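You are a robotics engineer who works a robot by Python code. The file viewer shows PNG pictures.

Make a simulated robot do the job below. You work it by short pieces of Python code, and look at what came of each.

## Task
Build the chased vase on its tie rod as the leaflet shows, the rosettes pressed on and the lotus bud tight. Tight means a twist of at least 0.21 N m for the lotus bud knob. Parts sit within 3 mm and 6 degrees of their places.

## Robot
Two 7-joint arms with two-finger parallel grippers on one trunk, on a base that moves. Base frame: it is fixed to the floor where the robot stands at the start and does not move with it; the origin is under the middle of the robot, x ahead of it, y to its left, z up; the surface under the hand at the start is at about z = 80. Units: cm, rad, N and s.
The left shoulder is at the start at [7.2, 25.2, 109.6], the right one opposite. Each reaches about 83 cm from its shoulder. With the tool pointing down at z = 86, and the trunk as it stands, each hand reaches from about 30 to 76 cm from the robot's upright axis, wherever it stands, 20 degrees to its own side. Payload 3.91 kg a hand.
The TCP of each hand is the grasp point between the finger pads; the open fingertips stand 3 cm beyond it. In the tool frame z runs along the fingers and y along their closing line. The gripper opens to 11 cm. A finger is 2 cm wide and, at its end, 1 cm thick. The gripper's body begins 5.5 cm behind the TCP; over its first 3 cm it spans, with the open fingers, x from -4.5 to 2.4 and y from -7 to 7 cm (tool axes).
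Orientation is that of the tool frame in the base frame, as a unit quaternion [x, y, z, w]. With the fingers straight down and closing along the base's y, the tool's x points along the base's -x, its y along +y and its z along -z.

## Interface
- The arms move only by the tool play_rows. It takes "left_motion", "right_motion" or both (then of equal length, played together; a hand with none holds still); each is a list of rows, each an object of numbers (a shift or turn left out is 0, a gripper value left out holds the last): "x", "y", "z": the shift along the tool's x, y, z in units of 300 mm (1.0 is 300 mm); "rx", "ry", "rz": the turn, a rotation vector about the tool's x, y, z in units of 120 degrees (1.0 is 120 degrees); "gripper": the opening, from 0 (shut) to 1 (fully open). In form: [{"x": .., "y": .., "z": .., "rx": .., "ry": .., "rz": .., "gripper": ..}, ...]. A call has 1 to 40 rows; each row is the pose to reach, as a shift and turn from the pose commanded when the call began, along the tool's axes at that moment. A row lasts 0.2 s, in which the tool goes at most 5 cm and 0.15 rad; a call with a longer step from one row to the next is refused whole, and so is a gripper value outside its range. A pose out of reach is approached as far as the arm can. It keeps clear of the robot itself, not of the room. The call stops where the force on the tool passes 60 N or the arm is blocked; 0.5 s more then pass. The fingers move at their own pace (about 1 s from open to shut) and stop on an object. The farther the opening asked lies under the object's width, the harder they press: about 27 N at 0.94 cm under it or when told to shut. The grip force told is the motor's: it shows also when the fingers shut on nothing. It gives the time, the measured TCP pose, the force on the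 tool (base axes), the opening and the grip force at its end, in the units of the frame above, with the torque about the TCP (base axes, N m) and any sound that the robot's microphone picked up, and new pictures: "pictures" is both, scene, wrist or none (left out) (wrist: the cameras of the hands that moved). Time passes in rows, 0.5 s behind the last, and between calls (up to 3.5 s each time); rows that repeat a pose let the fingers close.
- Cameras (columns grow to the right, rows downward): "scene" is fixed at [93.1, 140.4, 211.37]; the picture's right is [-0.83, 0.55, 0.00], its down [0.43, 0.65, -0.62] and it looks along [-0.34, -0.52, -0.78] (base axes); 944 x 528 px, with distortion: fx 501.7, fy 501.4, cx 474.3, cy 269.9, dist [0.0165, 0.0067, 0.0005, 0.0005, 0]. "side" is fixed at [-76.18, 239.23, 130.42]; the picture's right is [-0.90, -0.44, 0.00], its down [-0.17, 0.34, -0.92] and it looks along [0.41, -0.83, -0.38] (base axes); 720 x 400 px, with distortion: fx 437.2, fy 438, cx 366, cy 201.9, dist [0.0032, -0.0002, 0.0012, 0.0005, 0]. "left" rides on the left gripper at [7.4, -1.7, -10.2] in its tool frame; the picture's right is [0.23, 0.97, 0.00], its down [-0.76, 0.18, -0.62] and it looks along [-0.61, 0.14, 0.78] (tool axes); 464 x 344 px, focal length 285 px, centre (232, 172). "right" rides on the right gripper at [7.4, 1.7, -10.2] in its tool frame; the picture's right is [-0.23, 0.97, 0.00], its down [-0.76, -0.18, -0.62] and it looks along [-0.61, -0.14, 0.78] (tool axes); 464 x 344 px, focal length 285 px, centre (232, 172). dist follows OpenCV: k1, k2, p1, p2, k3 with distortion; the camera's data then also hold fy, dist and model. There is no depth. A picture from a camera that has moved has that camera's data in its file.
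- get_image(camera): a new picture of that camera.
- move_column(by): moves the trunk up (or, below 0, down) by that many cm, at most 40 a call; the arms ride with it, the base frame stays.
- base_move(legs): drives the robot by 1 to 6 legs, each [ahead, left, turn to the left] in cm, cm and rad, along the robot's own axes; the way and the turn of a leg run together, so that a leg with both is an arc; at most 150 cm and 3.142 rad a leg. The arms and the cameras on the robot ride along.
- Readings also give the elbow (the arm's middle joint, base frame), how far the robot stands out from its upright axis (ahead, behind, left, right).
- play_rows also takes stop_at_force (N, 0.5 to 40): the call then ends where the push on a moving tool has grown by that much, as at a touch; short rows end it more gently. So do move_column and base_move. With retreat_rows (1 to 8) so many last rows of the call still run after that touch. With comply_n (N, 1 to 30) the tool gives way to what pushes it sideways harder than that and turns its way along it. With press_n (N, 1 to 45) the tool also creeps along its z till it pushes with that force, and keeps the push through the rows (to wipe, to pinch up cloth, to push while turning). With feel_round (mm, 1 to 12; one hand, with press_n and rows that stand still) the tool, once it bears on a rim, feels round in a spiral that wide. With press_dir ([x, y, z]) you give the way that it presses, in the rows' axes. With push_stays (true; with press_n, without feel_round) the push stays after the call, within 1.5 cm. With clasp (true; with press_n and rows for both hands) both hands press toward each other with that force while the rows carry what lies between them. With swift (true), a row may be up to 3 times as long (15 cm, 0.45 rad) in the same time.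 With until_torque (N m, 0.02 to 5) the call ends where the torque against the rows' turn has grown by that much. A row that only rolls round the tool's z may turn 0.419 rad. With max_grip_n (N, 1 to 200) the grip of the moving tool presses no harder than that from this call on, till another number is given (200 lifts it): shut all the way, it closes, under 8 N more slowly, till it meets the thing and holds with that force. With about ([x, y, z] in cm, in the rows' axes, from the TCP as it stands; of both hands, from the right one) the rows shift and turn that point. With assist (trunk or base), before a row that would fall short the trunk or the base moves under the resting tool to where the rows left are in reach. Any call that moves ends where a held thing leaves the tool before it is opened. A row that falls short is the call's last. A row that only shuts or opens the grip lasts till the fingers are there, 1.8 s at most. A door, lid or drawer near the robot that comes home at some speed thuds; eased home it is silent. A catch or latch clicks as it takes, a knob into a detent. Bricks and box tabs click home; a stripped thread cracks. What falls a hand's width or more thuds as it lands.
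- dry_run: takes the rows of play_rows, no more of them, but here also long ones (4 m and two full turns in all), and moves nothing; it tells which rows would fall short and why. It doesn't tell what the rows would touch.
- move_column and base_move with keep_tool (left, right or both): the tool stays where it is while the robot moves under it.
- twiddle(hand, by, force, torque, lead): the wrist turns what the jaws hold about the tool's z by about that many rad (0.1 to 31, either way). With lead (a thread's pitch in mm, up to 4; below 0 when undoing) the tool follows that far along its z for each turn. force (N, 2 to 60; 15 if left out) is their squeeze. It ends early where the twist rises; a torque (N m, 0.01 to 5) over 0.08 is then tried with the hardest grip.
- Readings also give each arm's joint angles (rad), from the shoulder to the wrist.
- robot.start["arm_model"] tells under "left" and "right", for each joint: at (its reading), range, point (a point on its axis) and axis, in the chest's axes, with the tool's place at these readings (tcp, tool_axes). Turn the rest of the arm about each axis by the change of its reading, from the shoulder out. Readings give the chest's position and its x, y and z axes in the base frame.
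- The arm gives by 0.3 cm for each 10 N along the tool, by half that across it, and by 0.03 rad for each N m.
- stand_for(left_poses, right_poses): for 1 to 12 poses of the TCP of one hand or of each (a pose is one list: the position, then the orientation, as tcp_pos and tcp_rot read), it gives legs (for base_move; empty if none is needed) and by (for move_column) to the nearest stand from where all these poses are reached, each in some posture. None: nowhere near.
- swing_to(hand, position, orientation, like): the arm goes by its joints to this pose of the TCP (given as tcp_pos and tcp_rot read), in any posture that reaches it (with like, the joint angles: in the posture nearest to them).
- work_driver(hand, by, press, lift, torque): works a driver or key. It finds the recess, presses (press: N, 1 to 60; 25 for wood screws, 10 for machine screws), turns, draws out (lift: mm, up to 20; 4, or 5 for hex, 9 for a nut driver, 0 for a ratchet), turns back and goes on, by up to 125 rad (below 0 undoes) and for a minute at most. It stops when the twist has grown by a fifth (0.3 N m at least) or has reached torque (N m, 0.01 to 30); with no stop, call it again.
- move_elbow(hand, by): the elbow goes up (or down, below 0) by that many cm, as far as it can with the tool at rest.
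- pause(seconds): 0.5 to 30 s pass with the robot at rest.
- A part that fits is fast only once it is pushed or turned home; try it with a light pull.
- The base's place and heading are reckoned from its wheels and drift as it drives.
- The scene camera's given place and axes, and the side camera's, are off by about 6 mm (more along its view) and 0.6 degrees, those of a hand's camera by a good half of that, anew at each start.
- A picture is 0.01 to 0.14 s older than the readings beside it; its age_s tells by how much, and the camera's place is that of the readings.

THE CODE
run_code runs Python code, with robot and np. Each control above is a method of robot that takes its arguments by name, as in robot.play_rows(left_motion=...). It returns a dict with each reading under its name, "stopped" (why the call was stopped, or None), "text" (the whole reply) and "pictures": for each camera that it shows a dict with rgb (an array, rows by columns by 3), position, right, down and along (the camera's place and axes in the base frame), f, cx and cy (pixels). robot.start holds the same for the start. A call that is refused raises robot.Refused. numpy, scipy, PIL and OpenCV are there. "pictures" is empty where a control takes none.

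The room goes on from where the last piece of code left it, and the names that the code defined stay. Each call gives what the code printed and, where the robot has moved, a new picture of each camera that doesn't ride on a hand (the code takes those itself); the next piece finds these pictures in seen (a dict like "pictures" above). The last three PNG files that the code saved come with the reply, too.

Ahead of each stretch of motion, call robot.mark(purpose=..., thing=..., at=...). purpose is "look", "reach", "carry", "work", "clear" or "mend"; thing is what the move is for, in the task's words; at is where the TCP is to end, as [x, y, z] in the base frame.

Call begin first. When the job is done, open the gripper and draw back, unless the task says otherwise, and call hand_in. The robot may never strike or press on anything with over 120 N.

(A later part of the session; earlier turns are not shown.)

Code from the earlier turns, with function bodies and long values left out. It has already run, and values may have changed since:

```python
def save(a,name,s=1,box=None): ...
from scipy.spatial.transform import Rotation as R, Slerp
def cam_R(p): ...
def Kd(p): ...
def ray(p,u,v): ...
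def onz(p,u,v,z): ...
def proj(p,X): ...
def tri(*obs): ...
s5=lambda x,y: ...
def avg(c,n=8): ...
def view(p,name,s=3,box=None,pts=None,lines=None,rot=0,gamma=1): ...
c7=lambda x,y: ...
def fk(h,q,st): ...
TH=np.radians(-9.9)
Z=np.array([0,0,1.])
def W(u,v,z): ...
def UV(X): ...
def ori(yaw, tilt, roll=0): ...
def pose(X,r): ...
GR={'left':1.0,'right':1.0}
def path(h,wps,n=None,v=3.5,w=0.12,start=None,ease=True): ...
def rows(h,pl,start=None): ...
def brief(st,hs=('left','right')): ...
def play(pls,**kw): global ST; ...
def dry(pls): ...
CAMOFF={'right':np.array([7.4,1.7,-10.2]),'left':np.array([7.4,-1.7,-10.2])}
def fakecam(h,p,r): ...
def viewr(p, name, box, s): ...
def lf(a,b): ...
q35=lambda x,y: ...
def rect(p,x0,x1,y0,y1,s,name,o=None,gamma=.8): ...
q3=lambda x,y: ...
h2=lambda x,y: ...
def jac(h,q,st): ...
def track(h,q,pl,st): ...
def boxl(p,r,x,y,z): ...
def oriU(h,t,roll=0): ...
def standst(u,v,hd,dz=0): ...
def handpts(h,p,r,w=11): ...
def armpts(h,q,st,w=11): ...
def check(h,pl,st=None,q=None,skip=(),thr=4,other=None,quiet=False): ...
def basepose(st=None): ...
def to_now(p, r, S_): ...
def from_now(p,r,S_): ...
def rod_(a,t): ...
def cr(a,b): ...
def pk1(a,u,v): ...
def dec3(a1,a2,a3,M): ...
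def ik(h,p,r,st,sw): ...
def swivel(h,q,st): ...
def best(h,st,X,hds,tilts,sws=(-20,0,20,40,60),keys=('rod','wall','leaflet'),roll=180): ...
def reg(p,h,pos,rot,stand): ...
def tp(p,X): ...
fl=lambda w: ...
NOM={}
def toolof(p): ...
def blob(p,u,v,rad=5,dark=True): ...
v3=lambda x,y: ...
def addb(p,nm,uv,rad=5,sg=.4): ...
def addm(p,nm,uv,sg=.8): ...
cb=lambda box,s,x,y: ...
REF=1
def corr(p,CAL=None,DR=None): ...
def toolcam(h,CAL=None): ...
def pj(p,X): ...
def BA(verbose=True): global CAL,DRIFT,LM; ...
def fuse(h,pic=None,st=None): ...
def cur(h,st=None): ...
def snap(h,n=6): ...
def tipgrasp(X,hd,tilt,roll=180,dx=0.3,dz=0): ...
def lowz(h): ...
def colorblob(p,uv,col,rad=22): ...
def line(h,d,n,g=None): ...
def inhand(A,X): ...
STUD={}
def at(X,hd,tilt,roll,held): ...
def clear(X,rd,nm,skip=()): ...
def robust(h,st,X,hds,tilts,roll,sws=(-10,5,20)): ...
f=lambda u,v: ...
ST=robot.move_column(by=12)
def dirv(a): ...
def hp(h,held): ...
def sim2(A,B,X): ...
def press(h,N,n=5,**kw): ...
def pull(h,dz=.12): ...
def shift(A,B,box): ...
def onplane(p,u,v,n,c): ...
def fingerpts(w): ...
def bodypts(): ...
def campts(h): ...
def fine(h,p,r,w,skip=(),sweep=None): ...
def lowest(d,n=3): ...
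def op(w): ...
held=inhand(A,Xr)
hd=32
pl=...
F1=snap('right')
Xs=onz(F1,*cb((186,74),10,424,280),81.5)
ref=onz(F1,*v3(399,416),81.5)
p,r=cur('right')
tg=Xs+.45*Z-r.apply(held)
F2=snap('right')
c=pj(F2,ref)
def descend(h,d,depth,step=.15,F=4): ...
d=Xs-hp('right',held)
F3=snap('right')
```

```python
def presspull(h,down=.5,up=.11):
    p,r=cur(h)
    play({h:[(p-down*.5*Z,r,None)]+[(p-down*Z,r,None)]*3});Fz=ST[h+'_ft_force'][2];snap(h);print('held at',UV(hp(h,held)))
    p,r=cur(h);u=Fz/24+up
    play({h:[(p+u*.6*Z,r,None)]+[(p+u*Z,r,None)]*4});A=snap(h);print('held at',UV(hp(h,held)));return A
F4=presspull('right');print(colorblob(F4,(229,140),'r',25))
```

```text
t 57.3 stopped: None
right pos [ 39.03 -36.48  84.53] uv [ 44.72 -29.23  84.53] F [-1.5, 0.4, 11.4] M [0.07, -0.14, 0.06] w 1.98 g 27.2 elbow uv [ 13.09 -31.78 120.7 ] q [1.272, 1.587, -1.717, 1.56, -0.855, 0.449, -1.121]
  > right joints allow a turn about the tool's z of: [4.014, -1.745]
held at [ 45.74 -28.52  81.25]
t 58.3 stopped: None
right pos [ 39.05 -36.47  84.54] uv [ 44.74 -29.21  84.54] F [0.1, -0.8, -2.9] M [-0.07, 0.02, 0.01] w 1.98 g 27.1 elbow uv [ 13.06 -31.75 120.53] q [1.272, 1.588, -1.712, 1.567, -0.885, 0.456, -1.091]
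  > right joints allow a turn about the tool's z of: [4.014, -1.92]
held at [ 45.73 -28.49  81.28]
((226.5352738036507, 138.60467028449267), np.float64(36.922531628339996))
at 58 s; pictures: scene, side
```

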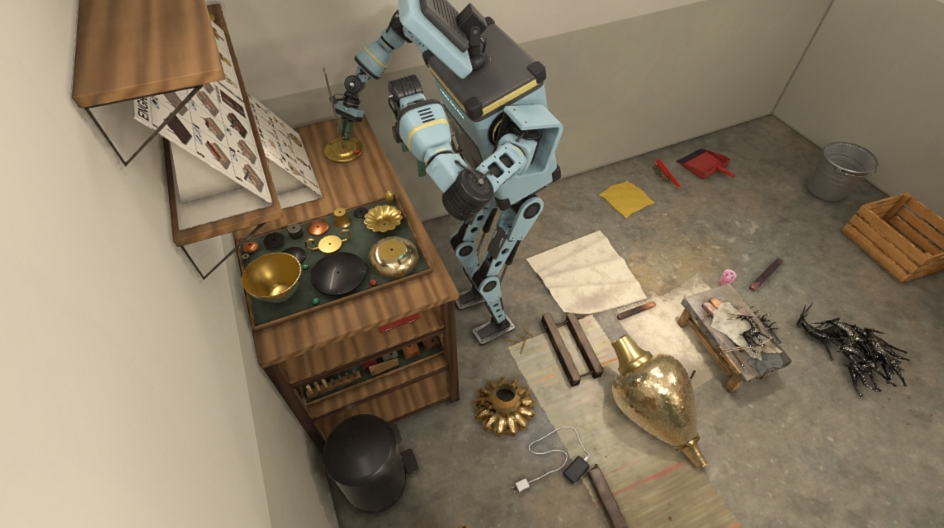

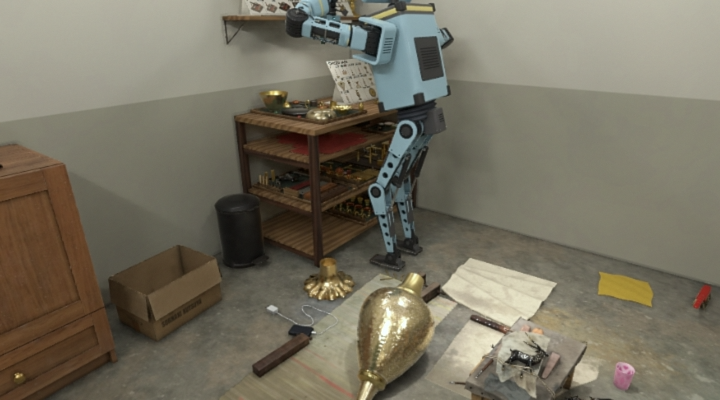

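```python
def standst(u,v,hd,dz=0):
    a=np.radians(hd)+TH;Rz=R.from_euler('z',a).as_matrix();f=dz/12.35;bow=np.radians(30.06+f*(15.67-30.06));x=5.35+f*(1.2-5.35)
    return {'chest position':W(u,v,0)+Rz@np.array([x,-0.08,110.66+dz]),'chest axes':(Rz@R.from_euler('y',bow).as_matrix()).T}
def fakecam(h,p,r):
    c,M=NOM[h];M=M@r.as_matrix().T
    return corr(dict(position=p+r.apply(c),right=M[0],down=M[1],along=M[2],f=285.4,cx=232.,cy=172.,hand=h,stand=REF))
ROD=W(47.95,-22.2,0)
SA=(4,13,-50);stA=standst(*SA)
for hd,tl,cam in[(-3,90,W(17,-33,101)),(-3,84,W(17,-33,103)),(-6,84,W(18,-32,104))]:
  for roll in(90,-90):
    r=oriU(hd,tl,roll)
    if UV(r.apply([1,0,0]))[1]>0:continue
    p=cam-r.apply(CAMOFF['right']);fc=fakecam('right',p,r)
    print(hd,tl,roll,UV(p),proj(fc,[ROD+z*Z for z in(81,100,118,123)]+[STUD[190],STUD[10],STUD[70],STUD[310]]).round().tolist())
    for sw in(-75,-60,-45):
        for q in ik('right',p,r,stA,sw):
            if q[4]<0 and q[5]>0 or True: print('   ',sw,q,{k:x for k,x in clear(*armpts('right',q,stA,0)).items() if x[0]<12},UV(jac('right',q,stA)[3][3]).round())
```

```text
-3 90 -90 [ 27.57 -26.14 102.7 ] [[451.0, 44.0], [263.0, 86.0], [112.0, 119.0], [74.0, 128.0], [496.0, 47.0], [411.0, 42.0], [424.0, 95.0], [430.0, -13.0]]
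    -75 [ 0.73  0.21 -0.28  2.49  0.68 -1.01 -1.67] {'wall': (10.4, 'cam')} [ -9. -20.  78.]
    -75 [ 0.73  0.21 -0.28  2.49 -2.47  1.01  1.47] {'wall': (10.5, 'cam')} [ -9. -20.  78.]
    -60 [ 0.81  0.43 -0.41  2.49  0.59 -0.86 -1.42] {'wall': (10.4, 'cam')} [-13. -26.  81.]
    -60 [ 0.81  0.43 -0.41  2.49 -2.56  0.86  1.72] {'wall': (10.5, 'cam')} [-13. -26.  81.]
    -45 [ 0.95  0.64 -0.59  2.49  0.43 -0.74 -1.11] {'wall': (7.5, 'elbow')} [-16. -31.  85.]
    -45 [ 0.95  0.64 -0.59  2.49 -2.71  0.74  2.03] {'wall': (7.5, 'elbow')} [-16. -31.  85.]
-3 84 -90 [ 27.69 -26.15 103.62] [[425.0, 41.0], [252.0, 87.0], [98.0, 129.0], [57.0, 140.0], [470.0, 42.0], [387.0, 42.0], [403.0, 91.0], [402.0, -11.0]]
-6 84 -90 [ 29.04 -25.72 104.62] [[444.0, 47.0], [265.0, 95.0], [105.0, 137.0], [63.0, 148.0], [496.0, 44.0], [401.0, 50.0], [420.0, 99.0], [418.0, -4.0]]
    -75 [ 0.88  0.16 -0.35  2.5   0.53 -1.25 -1.51] {'wall': (11.5, 'cam')} [ -5. -22.  80.]
    -75 [ 0.88  0.16 -0.35  2.5  -2.62  1.25  1.63] {'wall': (11.5, 'cam')} [ -5. -22.  80.]
    -60 [ 0.98  0.38 -0.48  2.5   0.49 -1.12 -1.27] {'wall': (10.3, 'elbow')} [ -9. -28.  83.]
    -60 [ 0.98  0.38 -0.48  2.5  -2.65  1.12  1.87] {'wall': (10.3, 'elbow')} [ -9. -28.  83.]
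    -45 [ 1.13  0.58 -0.66  2.5   0.43 -1.01 -1.01] {'wall': (5.1, 'elbow')} [-12. -33.  87.]
    -45 [ 1.13  0.58 -0.66  2.5  -2.72  1.01  2.13] {'wall': (5.1, 'elbow')} [-12. -33.  87.]
at 58 s; pictures: none, as the robot has not moved
```

```python
SA=(4,14,-54);stA=standst(*SA)
rO=oriU(-3,88,-90);pO=W(18,-32.5,102)-rO.apply(CAMOFF['right'])
print(proj(fakecam('right',pO,rO),[ROD+z*Z for z in(81,100,118,123)]).round().tolist())
pn,rn=to_now(pO+12*Z,rO,SA);print(UV(pn))
for sw in(-70,-60,-50): print(sw,[q for q in ik('right',pn,rn,ST,sw) if q[4]>0 and q[0]>-.5],[q for q in ik('right',pO,rO,stA,sw) if q[4]>0])
qT=[q for q in ik('right',pn,rn,ST,-62) if q[4]>0 and q[0]>-.5][0]
def swingcheck(h,q0,q1,st,w=3,thr=8,other=None):
    res={};P_=[]
    oh='left' if h=='right' else 'right'
    if other is None and oh+'_joint angles' in st: other=armpts(oh,st[oh+'_joint angles'],st)
    for i,s in enumerate(np.linspace(0,1,25)):
        q=np.array(q0)+s*(np.array(q1)-q0);X,rd,nm=armpts(h,q,st,w);c=clear(X,rd,nm);P_.append(UV(jac(h,q,st)[1]))
        if other is not None:
            D=np.linalg.norm(X[:,None]-other[0][None],axis=2)-rd[:,None]-other[1][None];c['other']=(round(float(D.min()),1),'')
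        for k,x in c.items():
            if k not in res or x[0]<res[k][0]:res[k]=x+(i,)
    print({k:x for k,x in res.items() if x[0]<thr},np.array(P_)[::6].round().tolist())
p,r=cur('right');az=r.apply([0,0,1]);GR['right']=op(3)
for wp in ([(p-7*az,r)],[(p-4*az,r),(W(38,-24,93),r),(W(39,-8,97),r)],[(p-4*az,r),(W(38,-24,94),r),(W(42,-2,101),oriU(35,45,190))]):
    pl=path('right',wp);q=check('right',pl,thr=6);swingcheck('right',q,qT,ST)
for s in np.linspace(0,1,6):
    S_=(4,15.5-1.5*s,-8+s*(SA[2]+8));st=standst(*S_)
    qq=[q for q in ik('right',pO,rO,stA,-62) if q[4]>0][0]
    print(np.round(S_,1),[{k:x for k,x in clear(*armpts(h,q,st,w)).items() if x[0]<9} for h,q,w in(('right',qq,0),('left',robot.start['left_joint angles'],11))])
```

```text
[[453.0, 39.0], [263.0, 84.0], [105.0, 122.0], [64.0, 131.0]]
[ 52.    25.31 115.34]
-70 [array([ 0.68,  0.22, -0.39,  2.26,  0.73, -0.95, -1.66])] [array([ 0.88,  0.23, -0.41,  2.4 ,  0.66, -1.01, -1.58])]
-60 [array([ 0.75,  0.36, -0.5 ,  2.26,  0.69, -0.85, -1.5 ])] [array([ 0.95,  0.37, -0.51,  2.4 ,  0.61, -0.91, -1.42])]
-50 [array([ 0.83,  0.49, -0.62,  2.26,  0.63, -0.75, -1.32])] [array([ 1.04,  0.51, -0.62,  2.4 ,  0.54, -0.82, -1.23])]
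right n 5 err 0.01 0.000 q [ 1.31  1.77 -1.64  1.68 -0.93  0.58 -1.06] margin 0.80 j2 dq 0.06 elb [  8. -32. 124.] {'rod': (5.8, 'finger', 0), 'wall': (3.0, 'fore', 4), 'table': (2.6, 'finger', 0)}
{'rod': (-1.7, 'wrist', 4), 'wall': (3.0, 'fore', 0), 'table': (7.7, 'elbow', 24)} [[42.0, -31.0, 90.0], [57.0, -9.0, 96.0], [60.0, 9.0, 104.0], [58.0, 20.0, 110.0], [52.0, 25.0, 115.0]]
right n 11 err 0.03 0.000 q [ 1.17  1.77 -1.34  2.46 -2.06  0.67  0.38] margin 0.05 j4 dq 0.25 elb [  9. -32. 125.] {'wall': (3.6, 'fore', 1), 'table': (3.0, 'finger', 0)}
{'wall': (6.6, 'elbow', 1), 'table': (7.7, 'elbow', 24)} [[39.0, -8.0, 97.0], [42.0, 11.0, 105.0], [47.0, 18.0, 117.0], [53.0, 20.0, 119.0], [52.0, 25.0, 115.0]]
right n 13 err 0.93 0.001 q [ 1.67  1.66 -1.74  2.49 -2.22  0.62  0.7 ] margin 0.02 j4 dq 0.29 elb [ 11. -32. 122.] {'wall': (3.6, 'fore', 1), 'table': (3.0, 'finger', 0)}
{'wall': (6.6, 'elbow', 0), 'table': (7.7, 'elbow', 24)} [[43.0, -2.0, 101.0], [42.0, 14.0, 109.0], [45.0, 22.0, 120.0], [51.0, 23.0, 121.0], [52.0, 25.0, 115.0]]
[ 4.  15.5 -8. ] [{'table': (1.9, 'fore')}, {}]
[  4.   15.2 -17.2] [{'rod': (7.4, 'cam'), 'table': (6.2, 'fore')}, {}]
[  4.   14.9 -26.4] [{'rod': (8.5, 'cam')}, {}]
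[  4.   14.6 -35.6] [{}, {}]
[  4.   14.3 -44.8] [{}, {}]
[  4.  14. -54.] [{}, {'shelf': (8.4, 'elbow')}]
at 58 s; pictures: none, as the robot has not moved
```

```python
p,r=cur('right')
pl=[(p-.1*Z,r,op(2.9))]*2;GR['right']=op(2.9)
pl+=path('right',[(p-3.5*az+.5*Z,r),(W(38,-24,93),r,op(2.9)),(W(38.5,-12,96),r,op(2.9))],start=(p,r))
q=check('right',pl,thr=6);swingcheck('right',q,qT,ST,thr=12)
robot.mark(purpose="clear",thing="red rosette",at=list(pn))
play({'right':pl});A=snap('right');view(A,'a.png',2)
swingcheck('right',ST['right_joint angles'],qT,ST,thr=12)
```

```text
right n 12 err 0.01 0.000 q [ 1.13  1.85 -1.38  2.38 -1.92  0.54  0.17] margin 0.13 j4 dq 0.26 elb [  7. -32. 127.] {'rod': (5.4, 'finger', 0), 'wall': (3.7, 'fore', 3), 'table': (1.9, 'finger', 0)}
{'rod': (7.8, 'rail', 0), 'wall': (6.6, 'elbow', 2), 'table': (7.7, 'elbow', 24)} [[39.0, -12.0, 96.0], [44.0, 7.0, 104.0], [50.0, 16.0, 114.0], [54.0, 19.0, 117.0], [52.0, 25.0, 115.0]]
t 62.0 stopped: None
right pos [ 35.67 -18.28  96.09] uv [ 38.28 -11.88  96.09] F [-0.5, 0.4, -0.1] M [0.04, -0.02, 0.01] w 2.86 g 0.1 elbow uv [  6.99 -31.69 127.11] q [1.1, 1.843, -1.361, 2.381, -1.937, 0.538, 0.188]
  > right joints allow a turn about the tool's z of: [2.793, -4.189]
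{'rod': (7.9, 'rail', 0), 'wall': (6.5, 'elbow', 2), 'table': (8.1, 'elbow', 24)} [[38.0, -12.0, 96.0], [44.0, 7.0, 104.0], [50.0, 15.0, 114.0], [54.0, 19.0, 117.0], [52.0, 25.0, 116.0]]
at 62 s; pictures: scene, side, a.png
```

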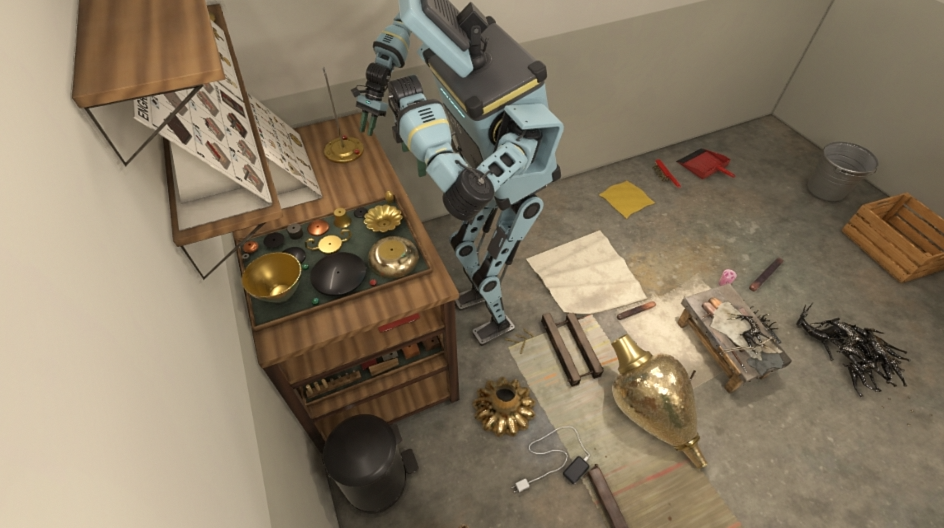

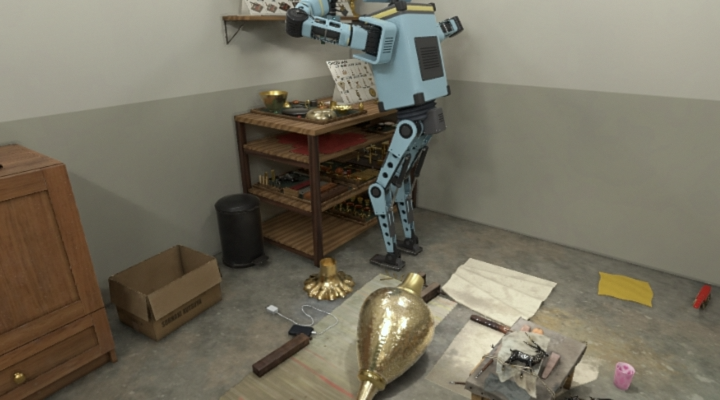

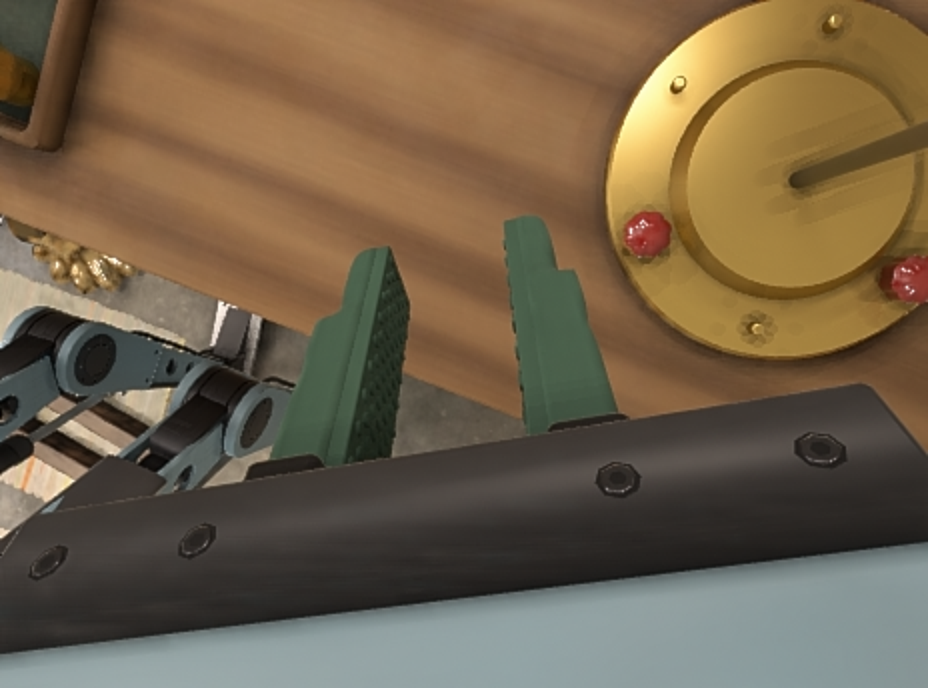

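```python
FOOT1=A
ST=robot.swing_to(hand='right',position=[float(x) for x in pn],orientation=[float(x) for x in rn.as_quat()],like=[float(x) for x in qT]);brief(ST)
print(swivel('right',ST['right_joint angles'],ST),ST['stands out'])
Rk=snap('right');view(Rk,'a.png',2.5,rot=90)
Lk=snap('left');view(Lk,'b.png',3,rot=180)
```

```text
t 66.1 stopped: None
left pos [ 44.3   37.37 122.87] uv [ 37.22  44.43 122.87] F [0.0, 0.2, 0.4] M [-0.01, 0.0, -0.01] w 10.98 g 0.0 elbow uv [ 32.65  72.35 129.4 ] q [2.07, 0.703, -1.155, 2.129, 2.042, -1.934, 1.552]
right pos [ 55.57  15.95 115.37] uv [ 52.    25.27 115.37] F [0.5, -0.4, -0.2] M [0.0, 0.02, 0.0] w 2.86 g 0.0 elbow uv [ 34.31 -20.27 115.17] q [1.534, 0.834, -1.447, 2.257, -0.082, -0.517, -0.155]
-7.4177608249507125 [49.3, 28.0, 52.0, 54.6]
at 66 s; pictures: scene, side, a.png, b.png
```

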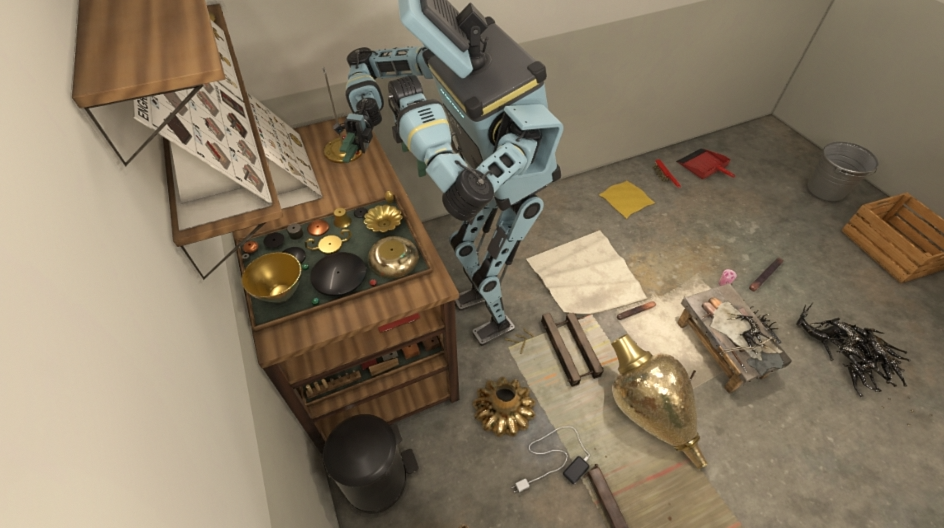

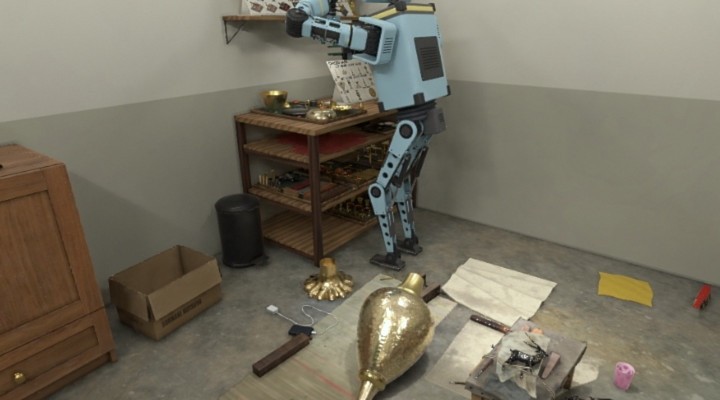

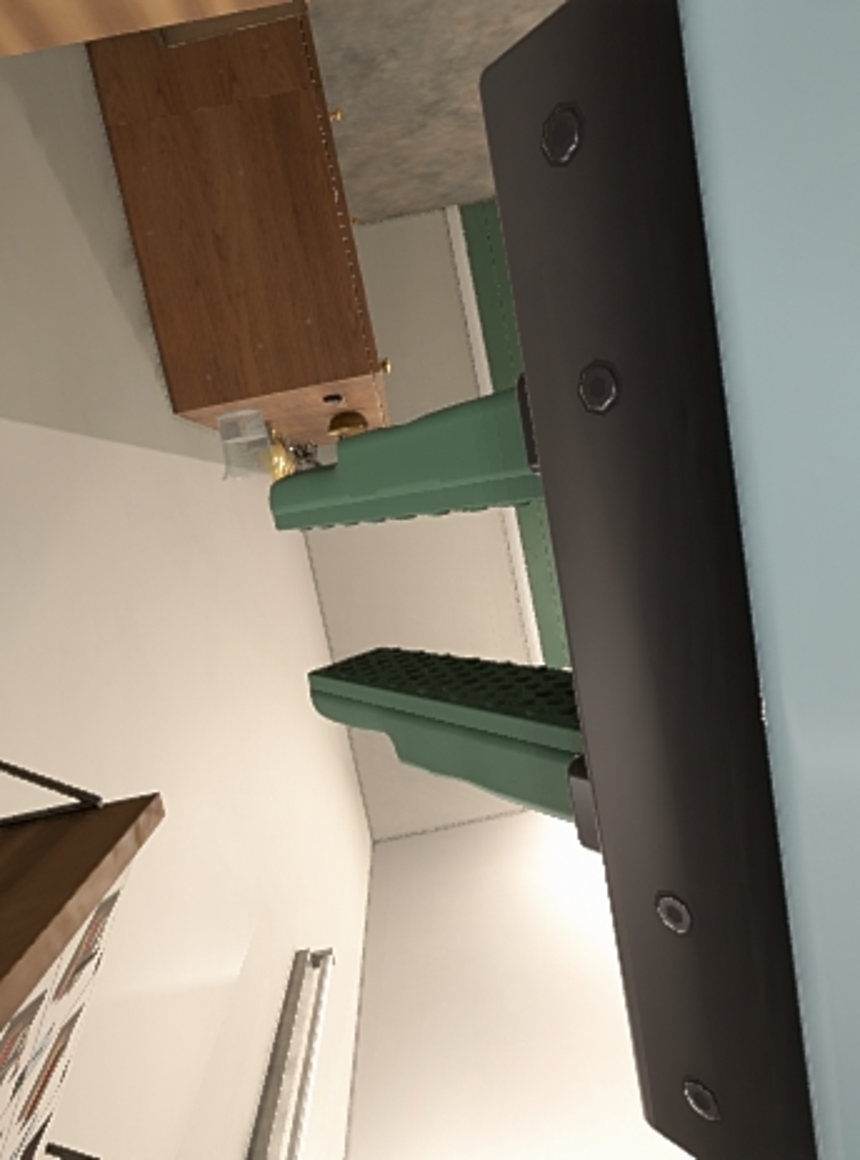

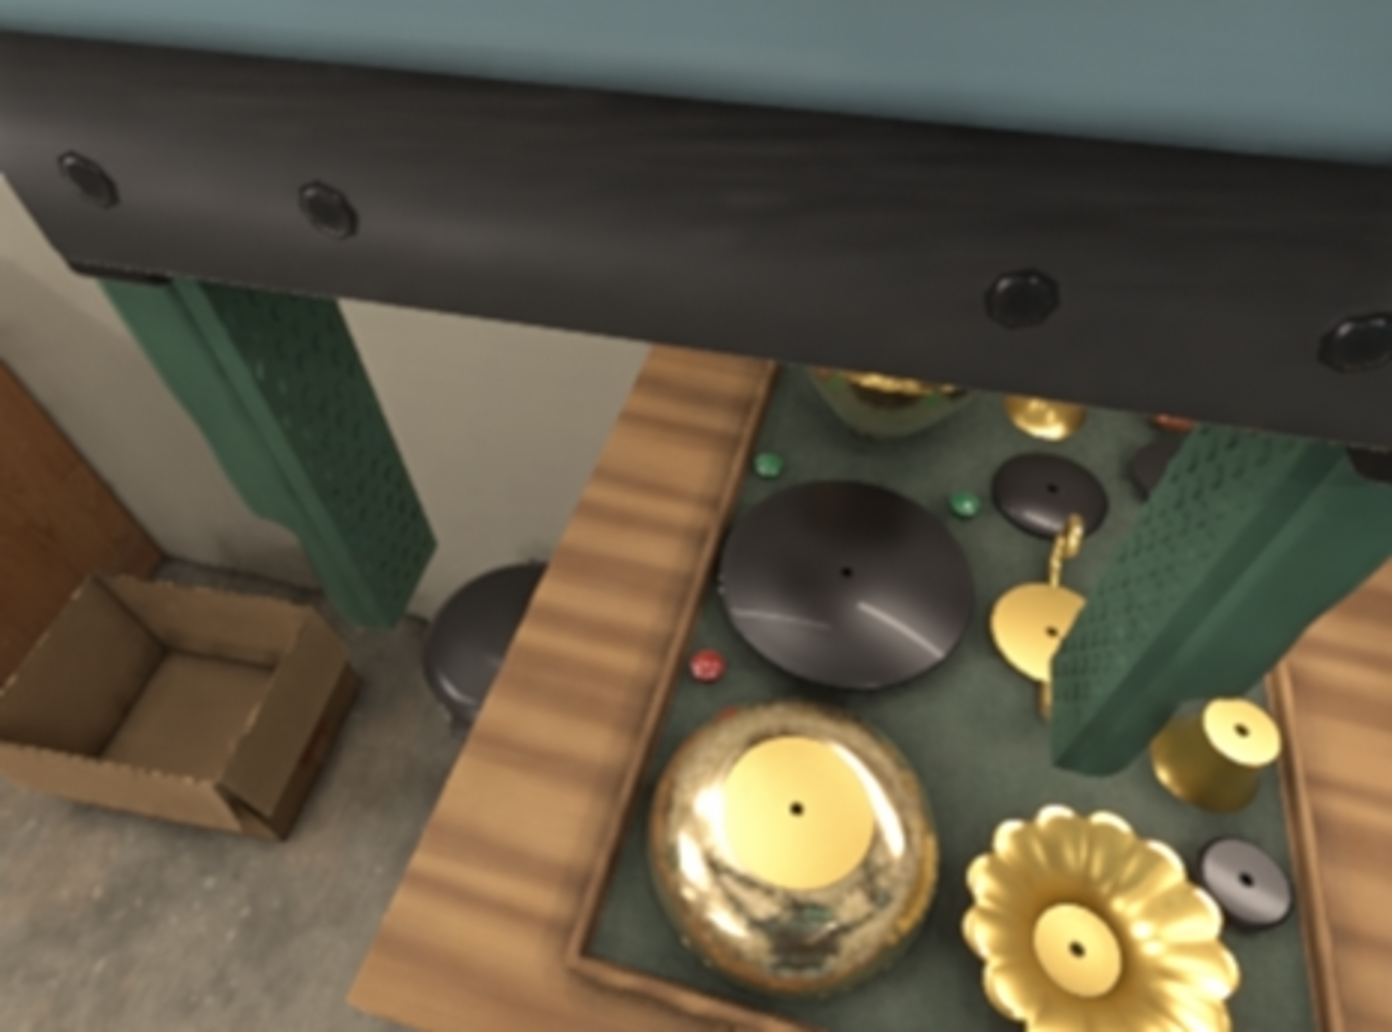

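```python
robot.mark(purpose="clear",thing="right elbow, away from the wall",at=list(pn))
ST=robot.move_elbow(hand='right',by=-21);brief(ST,['right'])
print(swivel('right',ST['right_joint angles'],ST),ST['stands out'])
```

```text
t 68.3 stopped: None
right pos [ 55.59  16.03 115.3 ] uv [ 52.01  25.35 115.3 ] F [-0.2, -0.2, 0.0] M [0.04, -0.01, 0.0] w 2.86 g 0.1 elbow uv [25.88 -5.69 93.67] q [0.698, 0.269, -0.428, 2.258, 0.723, -0.909, -1.616]
-66.55425914207638 [49.3, 28.0, 51.9, 39.7]
at 68 s; pictures: scene, side
```

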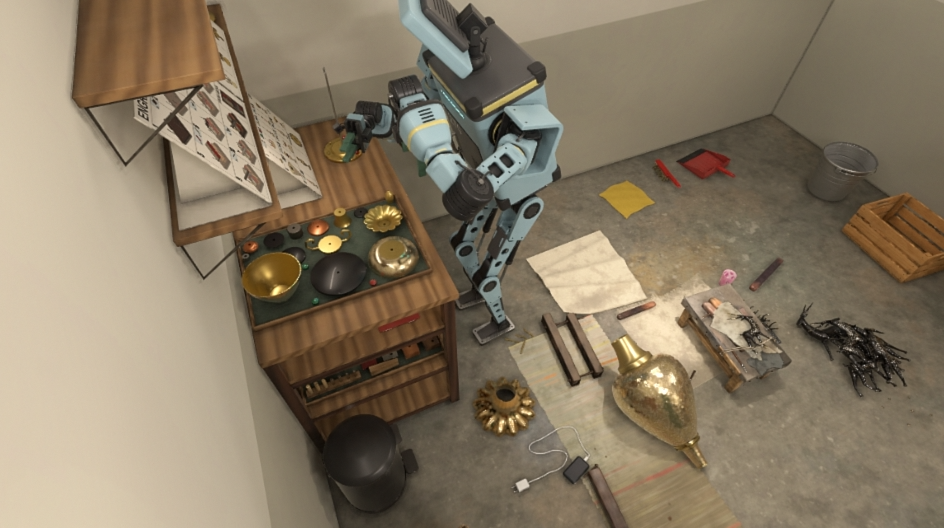

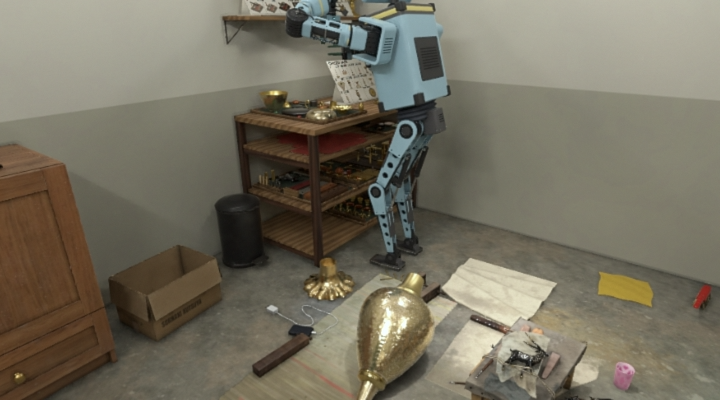

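```python
def legs_to(stands):
    x,y,a=ST['robot x, y, heading'];out=[];c=np.array([x,y])
    for u,v,hd in stands:
        t=W(u,v,0)[:2];a2=np.radians(hd)+TH;da=a2-a;Rm=np.array([[np.cos(a),np.sin(a)],[-np.sin(a),np.cos(a)]]);d=Rm@(t-c)
        A_=np.eye(2) if abs(da)<1e-4 else np.array([[np.sin(da)/da,-(1-np.cos(da))/da],[(1-np.cos(da))/da,np.sin(da)/da]])
        b=np.linalg.solve(A_,d);out.append([float(b[0]),float(b[1]),float(da)]);c=t;a=a2
    return out
def sweep(stands,dz,n=5,thr=8):
    b=UV(basepose()[0]);S0=np.array([b[0],b[1],np.degrees(ST['robot x, y, heading'][2]-TH)]);res={}
    for S1 in stands:
        for s in np.linspace(0,1,n+1):
            st=standst(*(S0+s*(np.array(S1)-S0)),dz)
            for h in('left','right'):
                for k,x in clear(*armpts(h,ST[h+'_joint angles'],st,ST[h+'_gripper_width'])).items():
                    if (h,k) not in res or x[0]<res[h,k][0]:res[h,k]=x
        S0=np.array(S1)
    print({k:x for k,x in res.items() if x[0]<thr})
stands=[(4.2,17,-6),SA];sweep(stands,12.35,8);L=legs_to(stands);print(L)
robot.mark(purpose="reach",thing="stand for the far parts and the rod",at=list(from_now(*cur('left'),SA)[0]))
ST=robot.base_move(legs=L);brief(ST);print(UV(basepose()[0]),np.degrees(ST['robot x, y, heading'][2]-TH))
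Rk=snap('right');view(Rk,'a.png',2.5,rot=-90,pts=[ROD+z*Z for z in range(100,125,2)])
Lk2=snap('left');view(Lk2,'b.png',3,rot=180,pts=list(STUD.values()))
```

```text
{('right', 'rod'): (7.8, 'cam'), ('right', 'table'): (7.5, 'elbow')}
[[-0.8659909365757406, -9.55129105708403, -0.15150735106709845], [1.3664039510819672, -2.778622334201087, -0.837758040957278]]
t 72.2 stopped: None
left pos [ 35.61  -8.97 122.85] uv [ 36.62  -2.71 122.85] F [-0.4, -0.2, 0.7] M [0.02, 0.01, -0.02] w 10.98 g 0.0 elbow uv [ 57.44  16.98 129.79] q [2.073, 0.702, -1.155, 2.128, 2.044, -1.936, 1.553]
right pos [ 24.25 -30.22 115.41] uv [ 29.08 -25.6  115.41] F [0.6, -0.4, 0.0] M [-0.02, 0.04, 0.01] w 2.86 g 0.0 elbow uv [-11.3  -21.    93.76] q [0.7, 0.271, -0.428, 2.258, 0.721, -0.908, -1.614]
[ 3.56 13.77  0.  ] -53.41183636195596
at 72 s; pictures: scene, side, a.png, b.png
```

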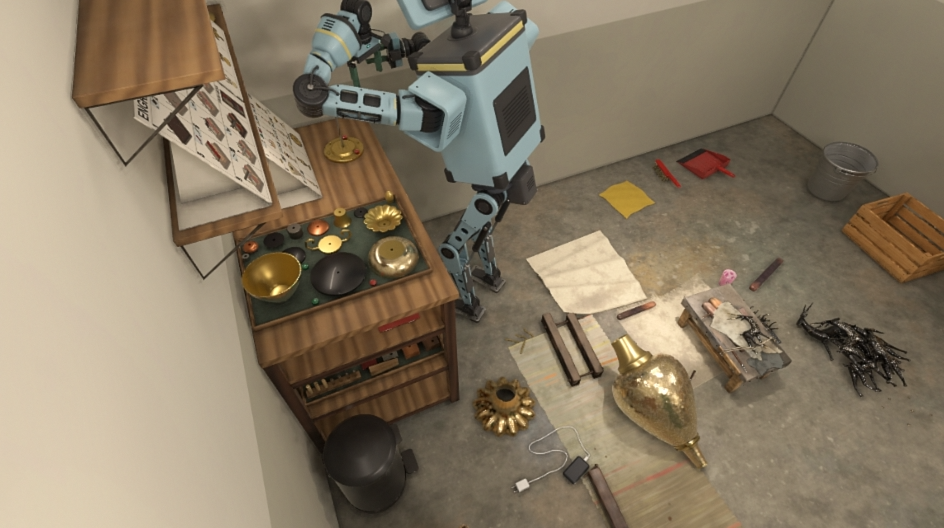

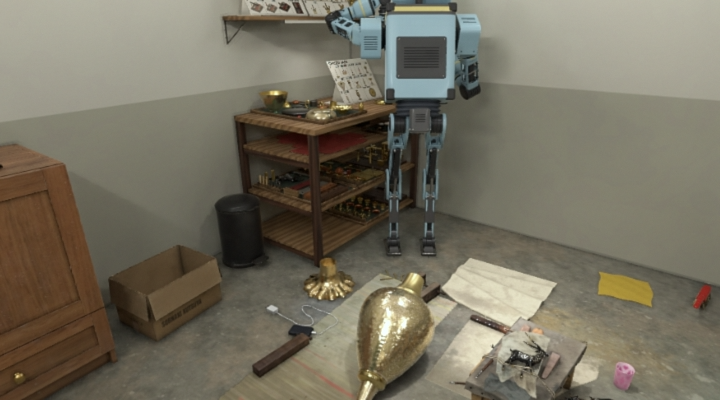

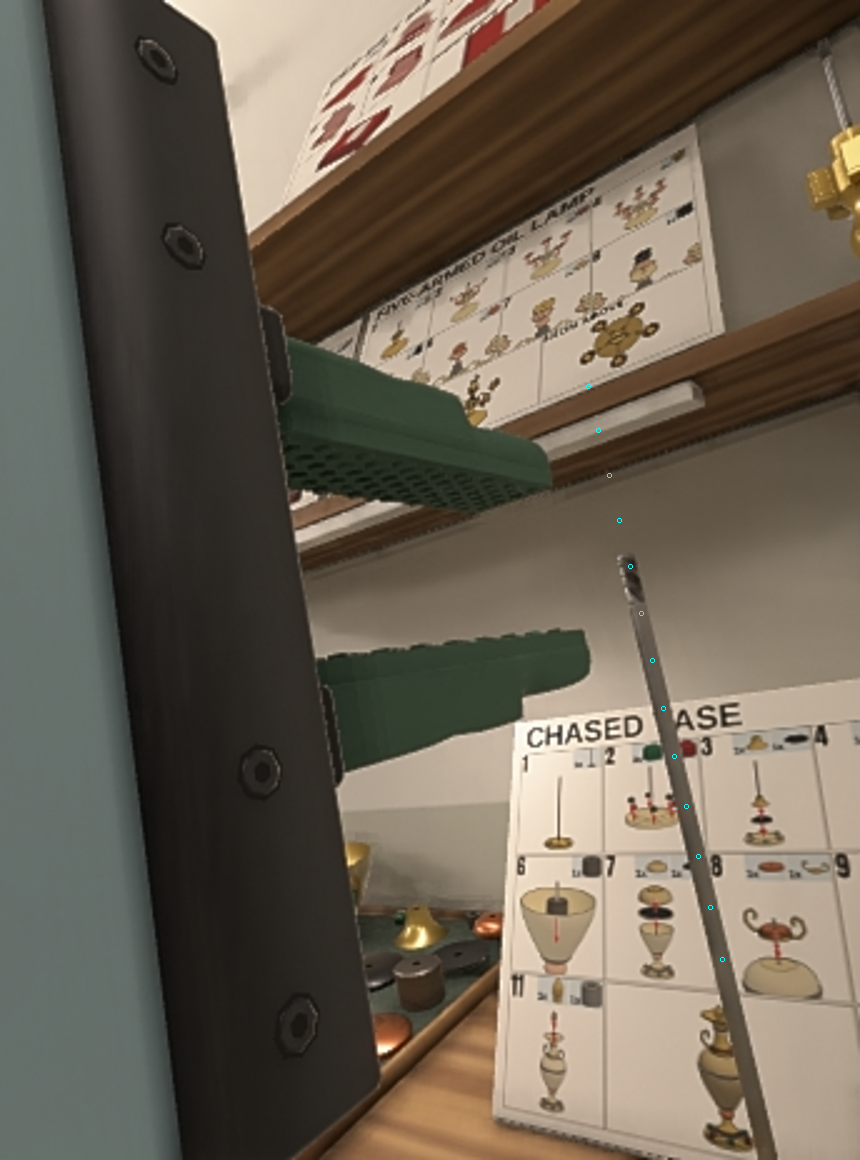

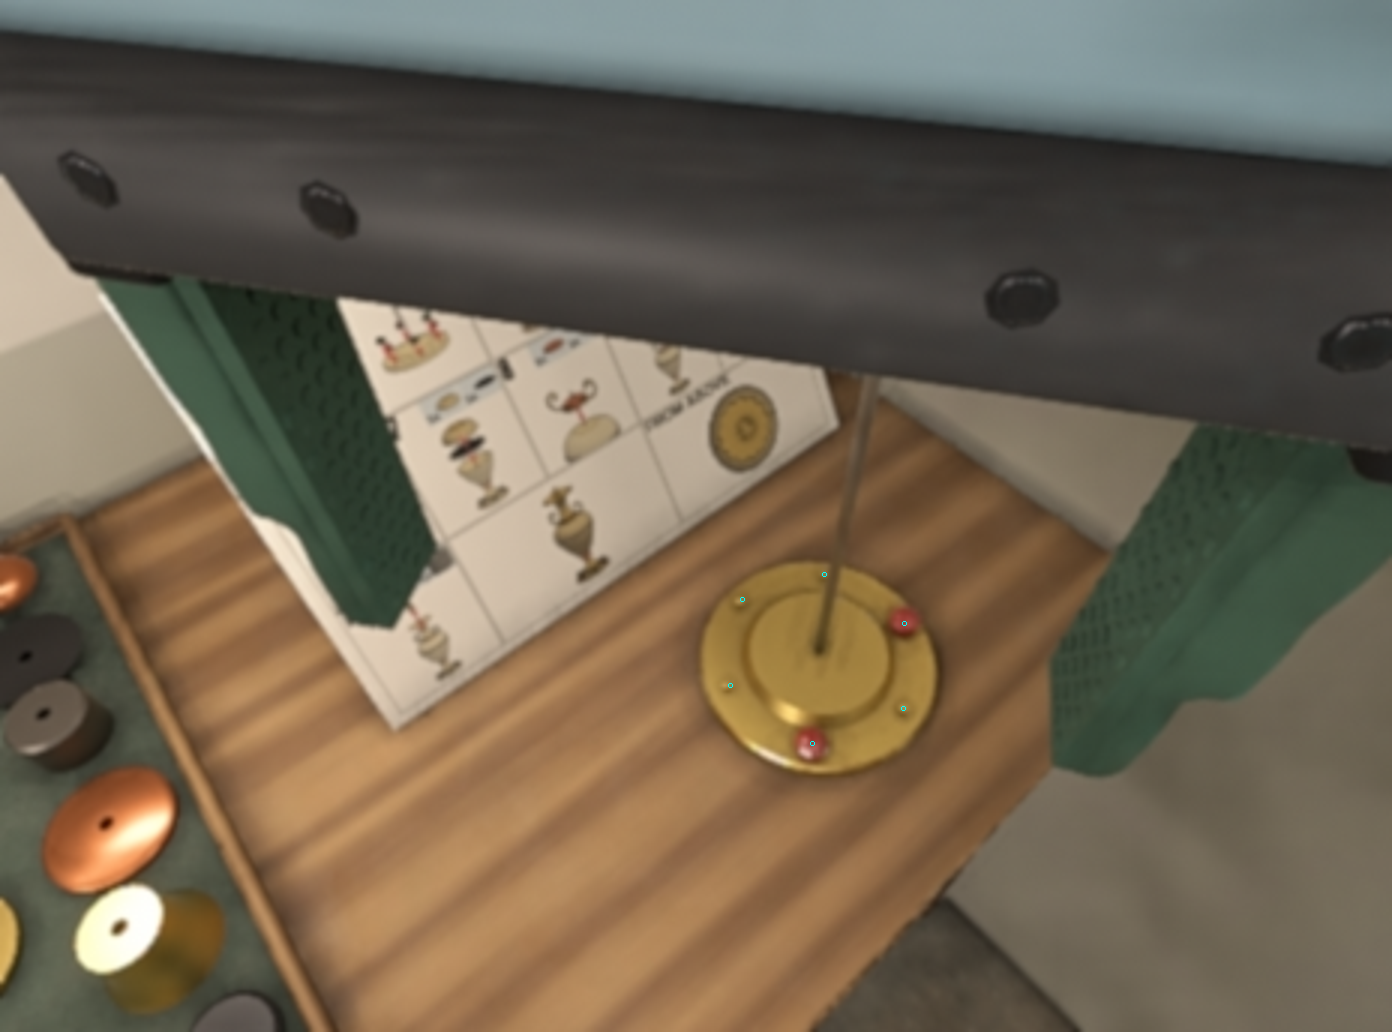

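```python
RkH=Rk
robot.mark(purpose="reach",thing="far rosettes",at=list(cur('left')[0]-12*Z))
ST=robot.move_column(by=-12);brief(ST);print(UV(ST['chest position']),ST['trunk travel left (down, up)'],swivel('right',ST['right_joint angles'],ST),swivel('left',ST['left_joint angles'],ST))
O=snap('right',10);view(O,'a.png',2.8,rot=-90,pts=list(STUD.values()))
Lk3=snap('left');view(Lk3,'b.png',3,rot=180,pts=list(STUD.values()))
c=pj(RkH,ROD+116*Z);view(RkH,'c.png',16,(c[0]-20,c[1]-20,c[0]+40,c[1]+20),rot=-90);print(c)
```

```text
t 74.2 stopped: None
left pos [ 35.51  -8.86 110.88] uv [ 36.5   -2.62 110.88] F [0.3, 0.2, -0.6] M [-0.01, -0.02, -0.03] w 10.98 g 0.1 elbow uv [ 59.48  12.07 115.35] q [2.26, 0.66, -0.984, 2.222, 2.133, -2.009, 1.73]
right pos [ 24.27 -30.15 103.52] uv [ 29.09 -25.53 103.52] F [-0.5, -0.7, -0.5] M [-0.02, 0.0, -0.04] w 2.86 g 0.1 elbow uv [-14.6  -31.24  86.78] q [1.131, 0.583, -0.712, 2.402, 0.48, -0.775, -1.091]
[  7.34   9.43 110.25] [-35.7, 15.7] -43.468446210250015 -15.097562206013972
[226.13  91.35]
at 74 s; pictures: scene, side, a.png, b.png, c.png
```

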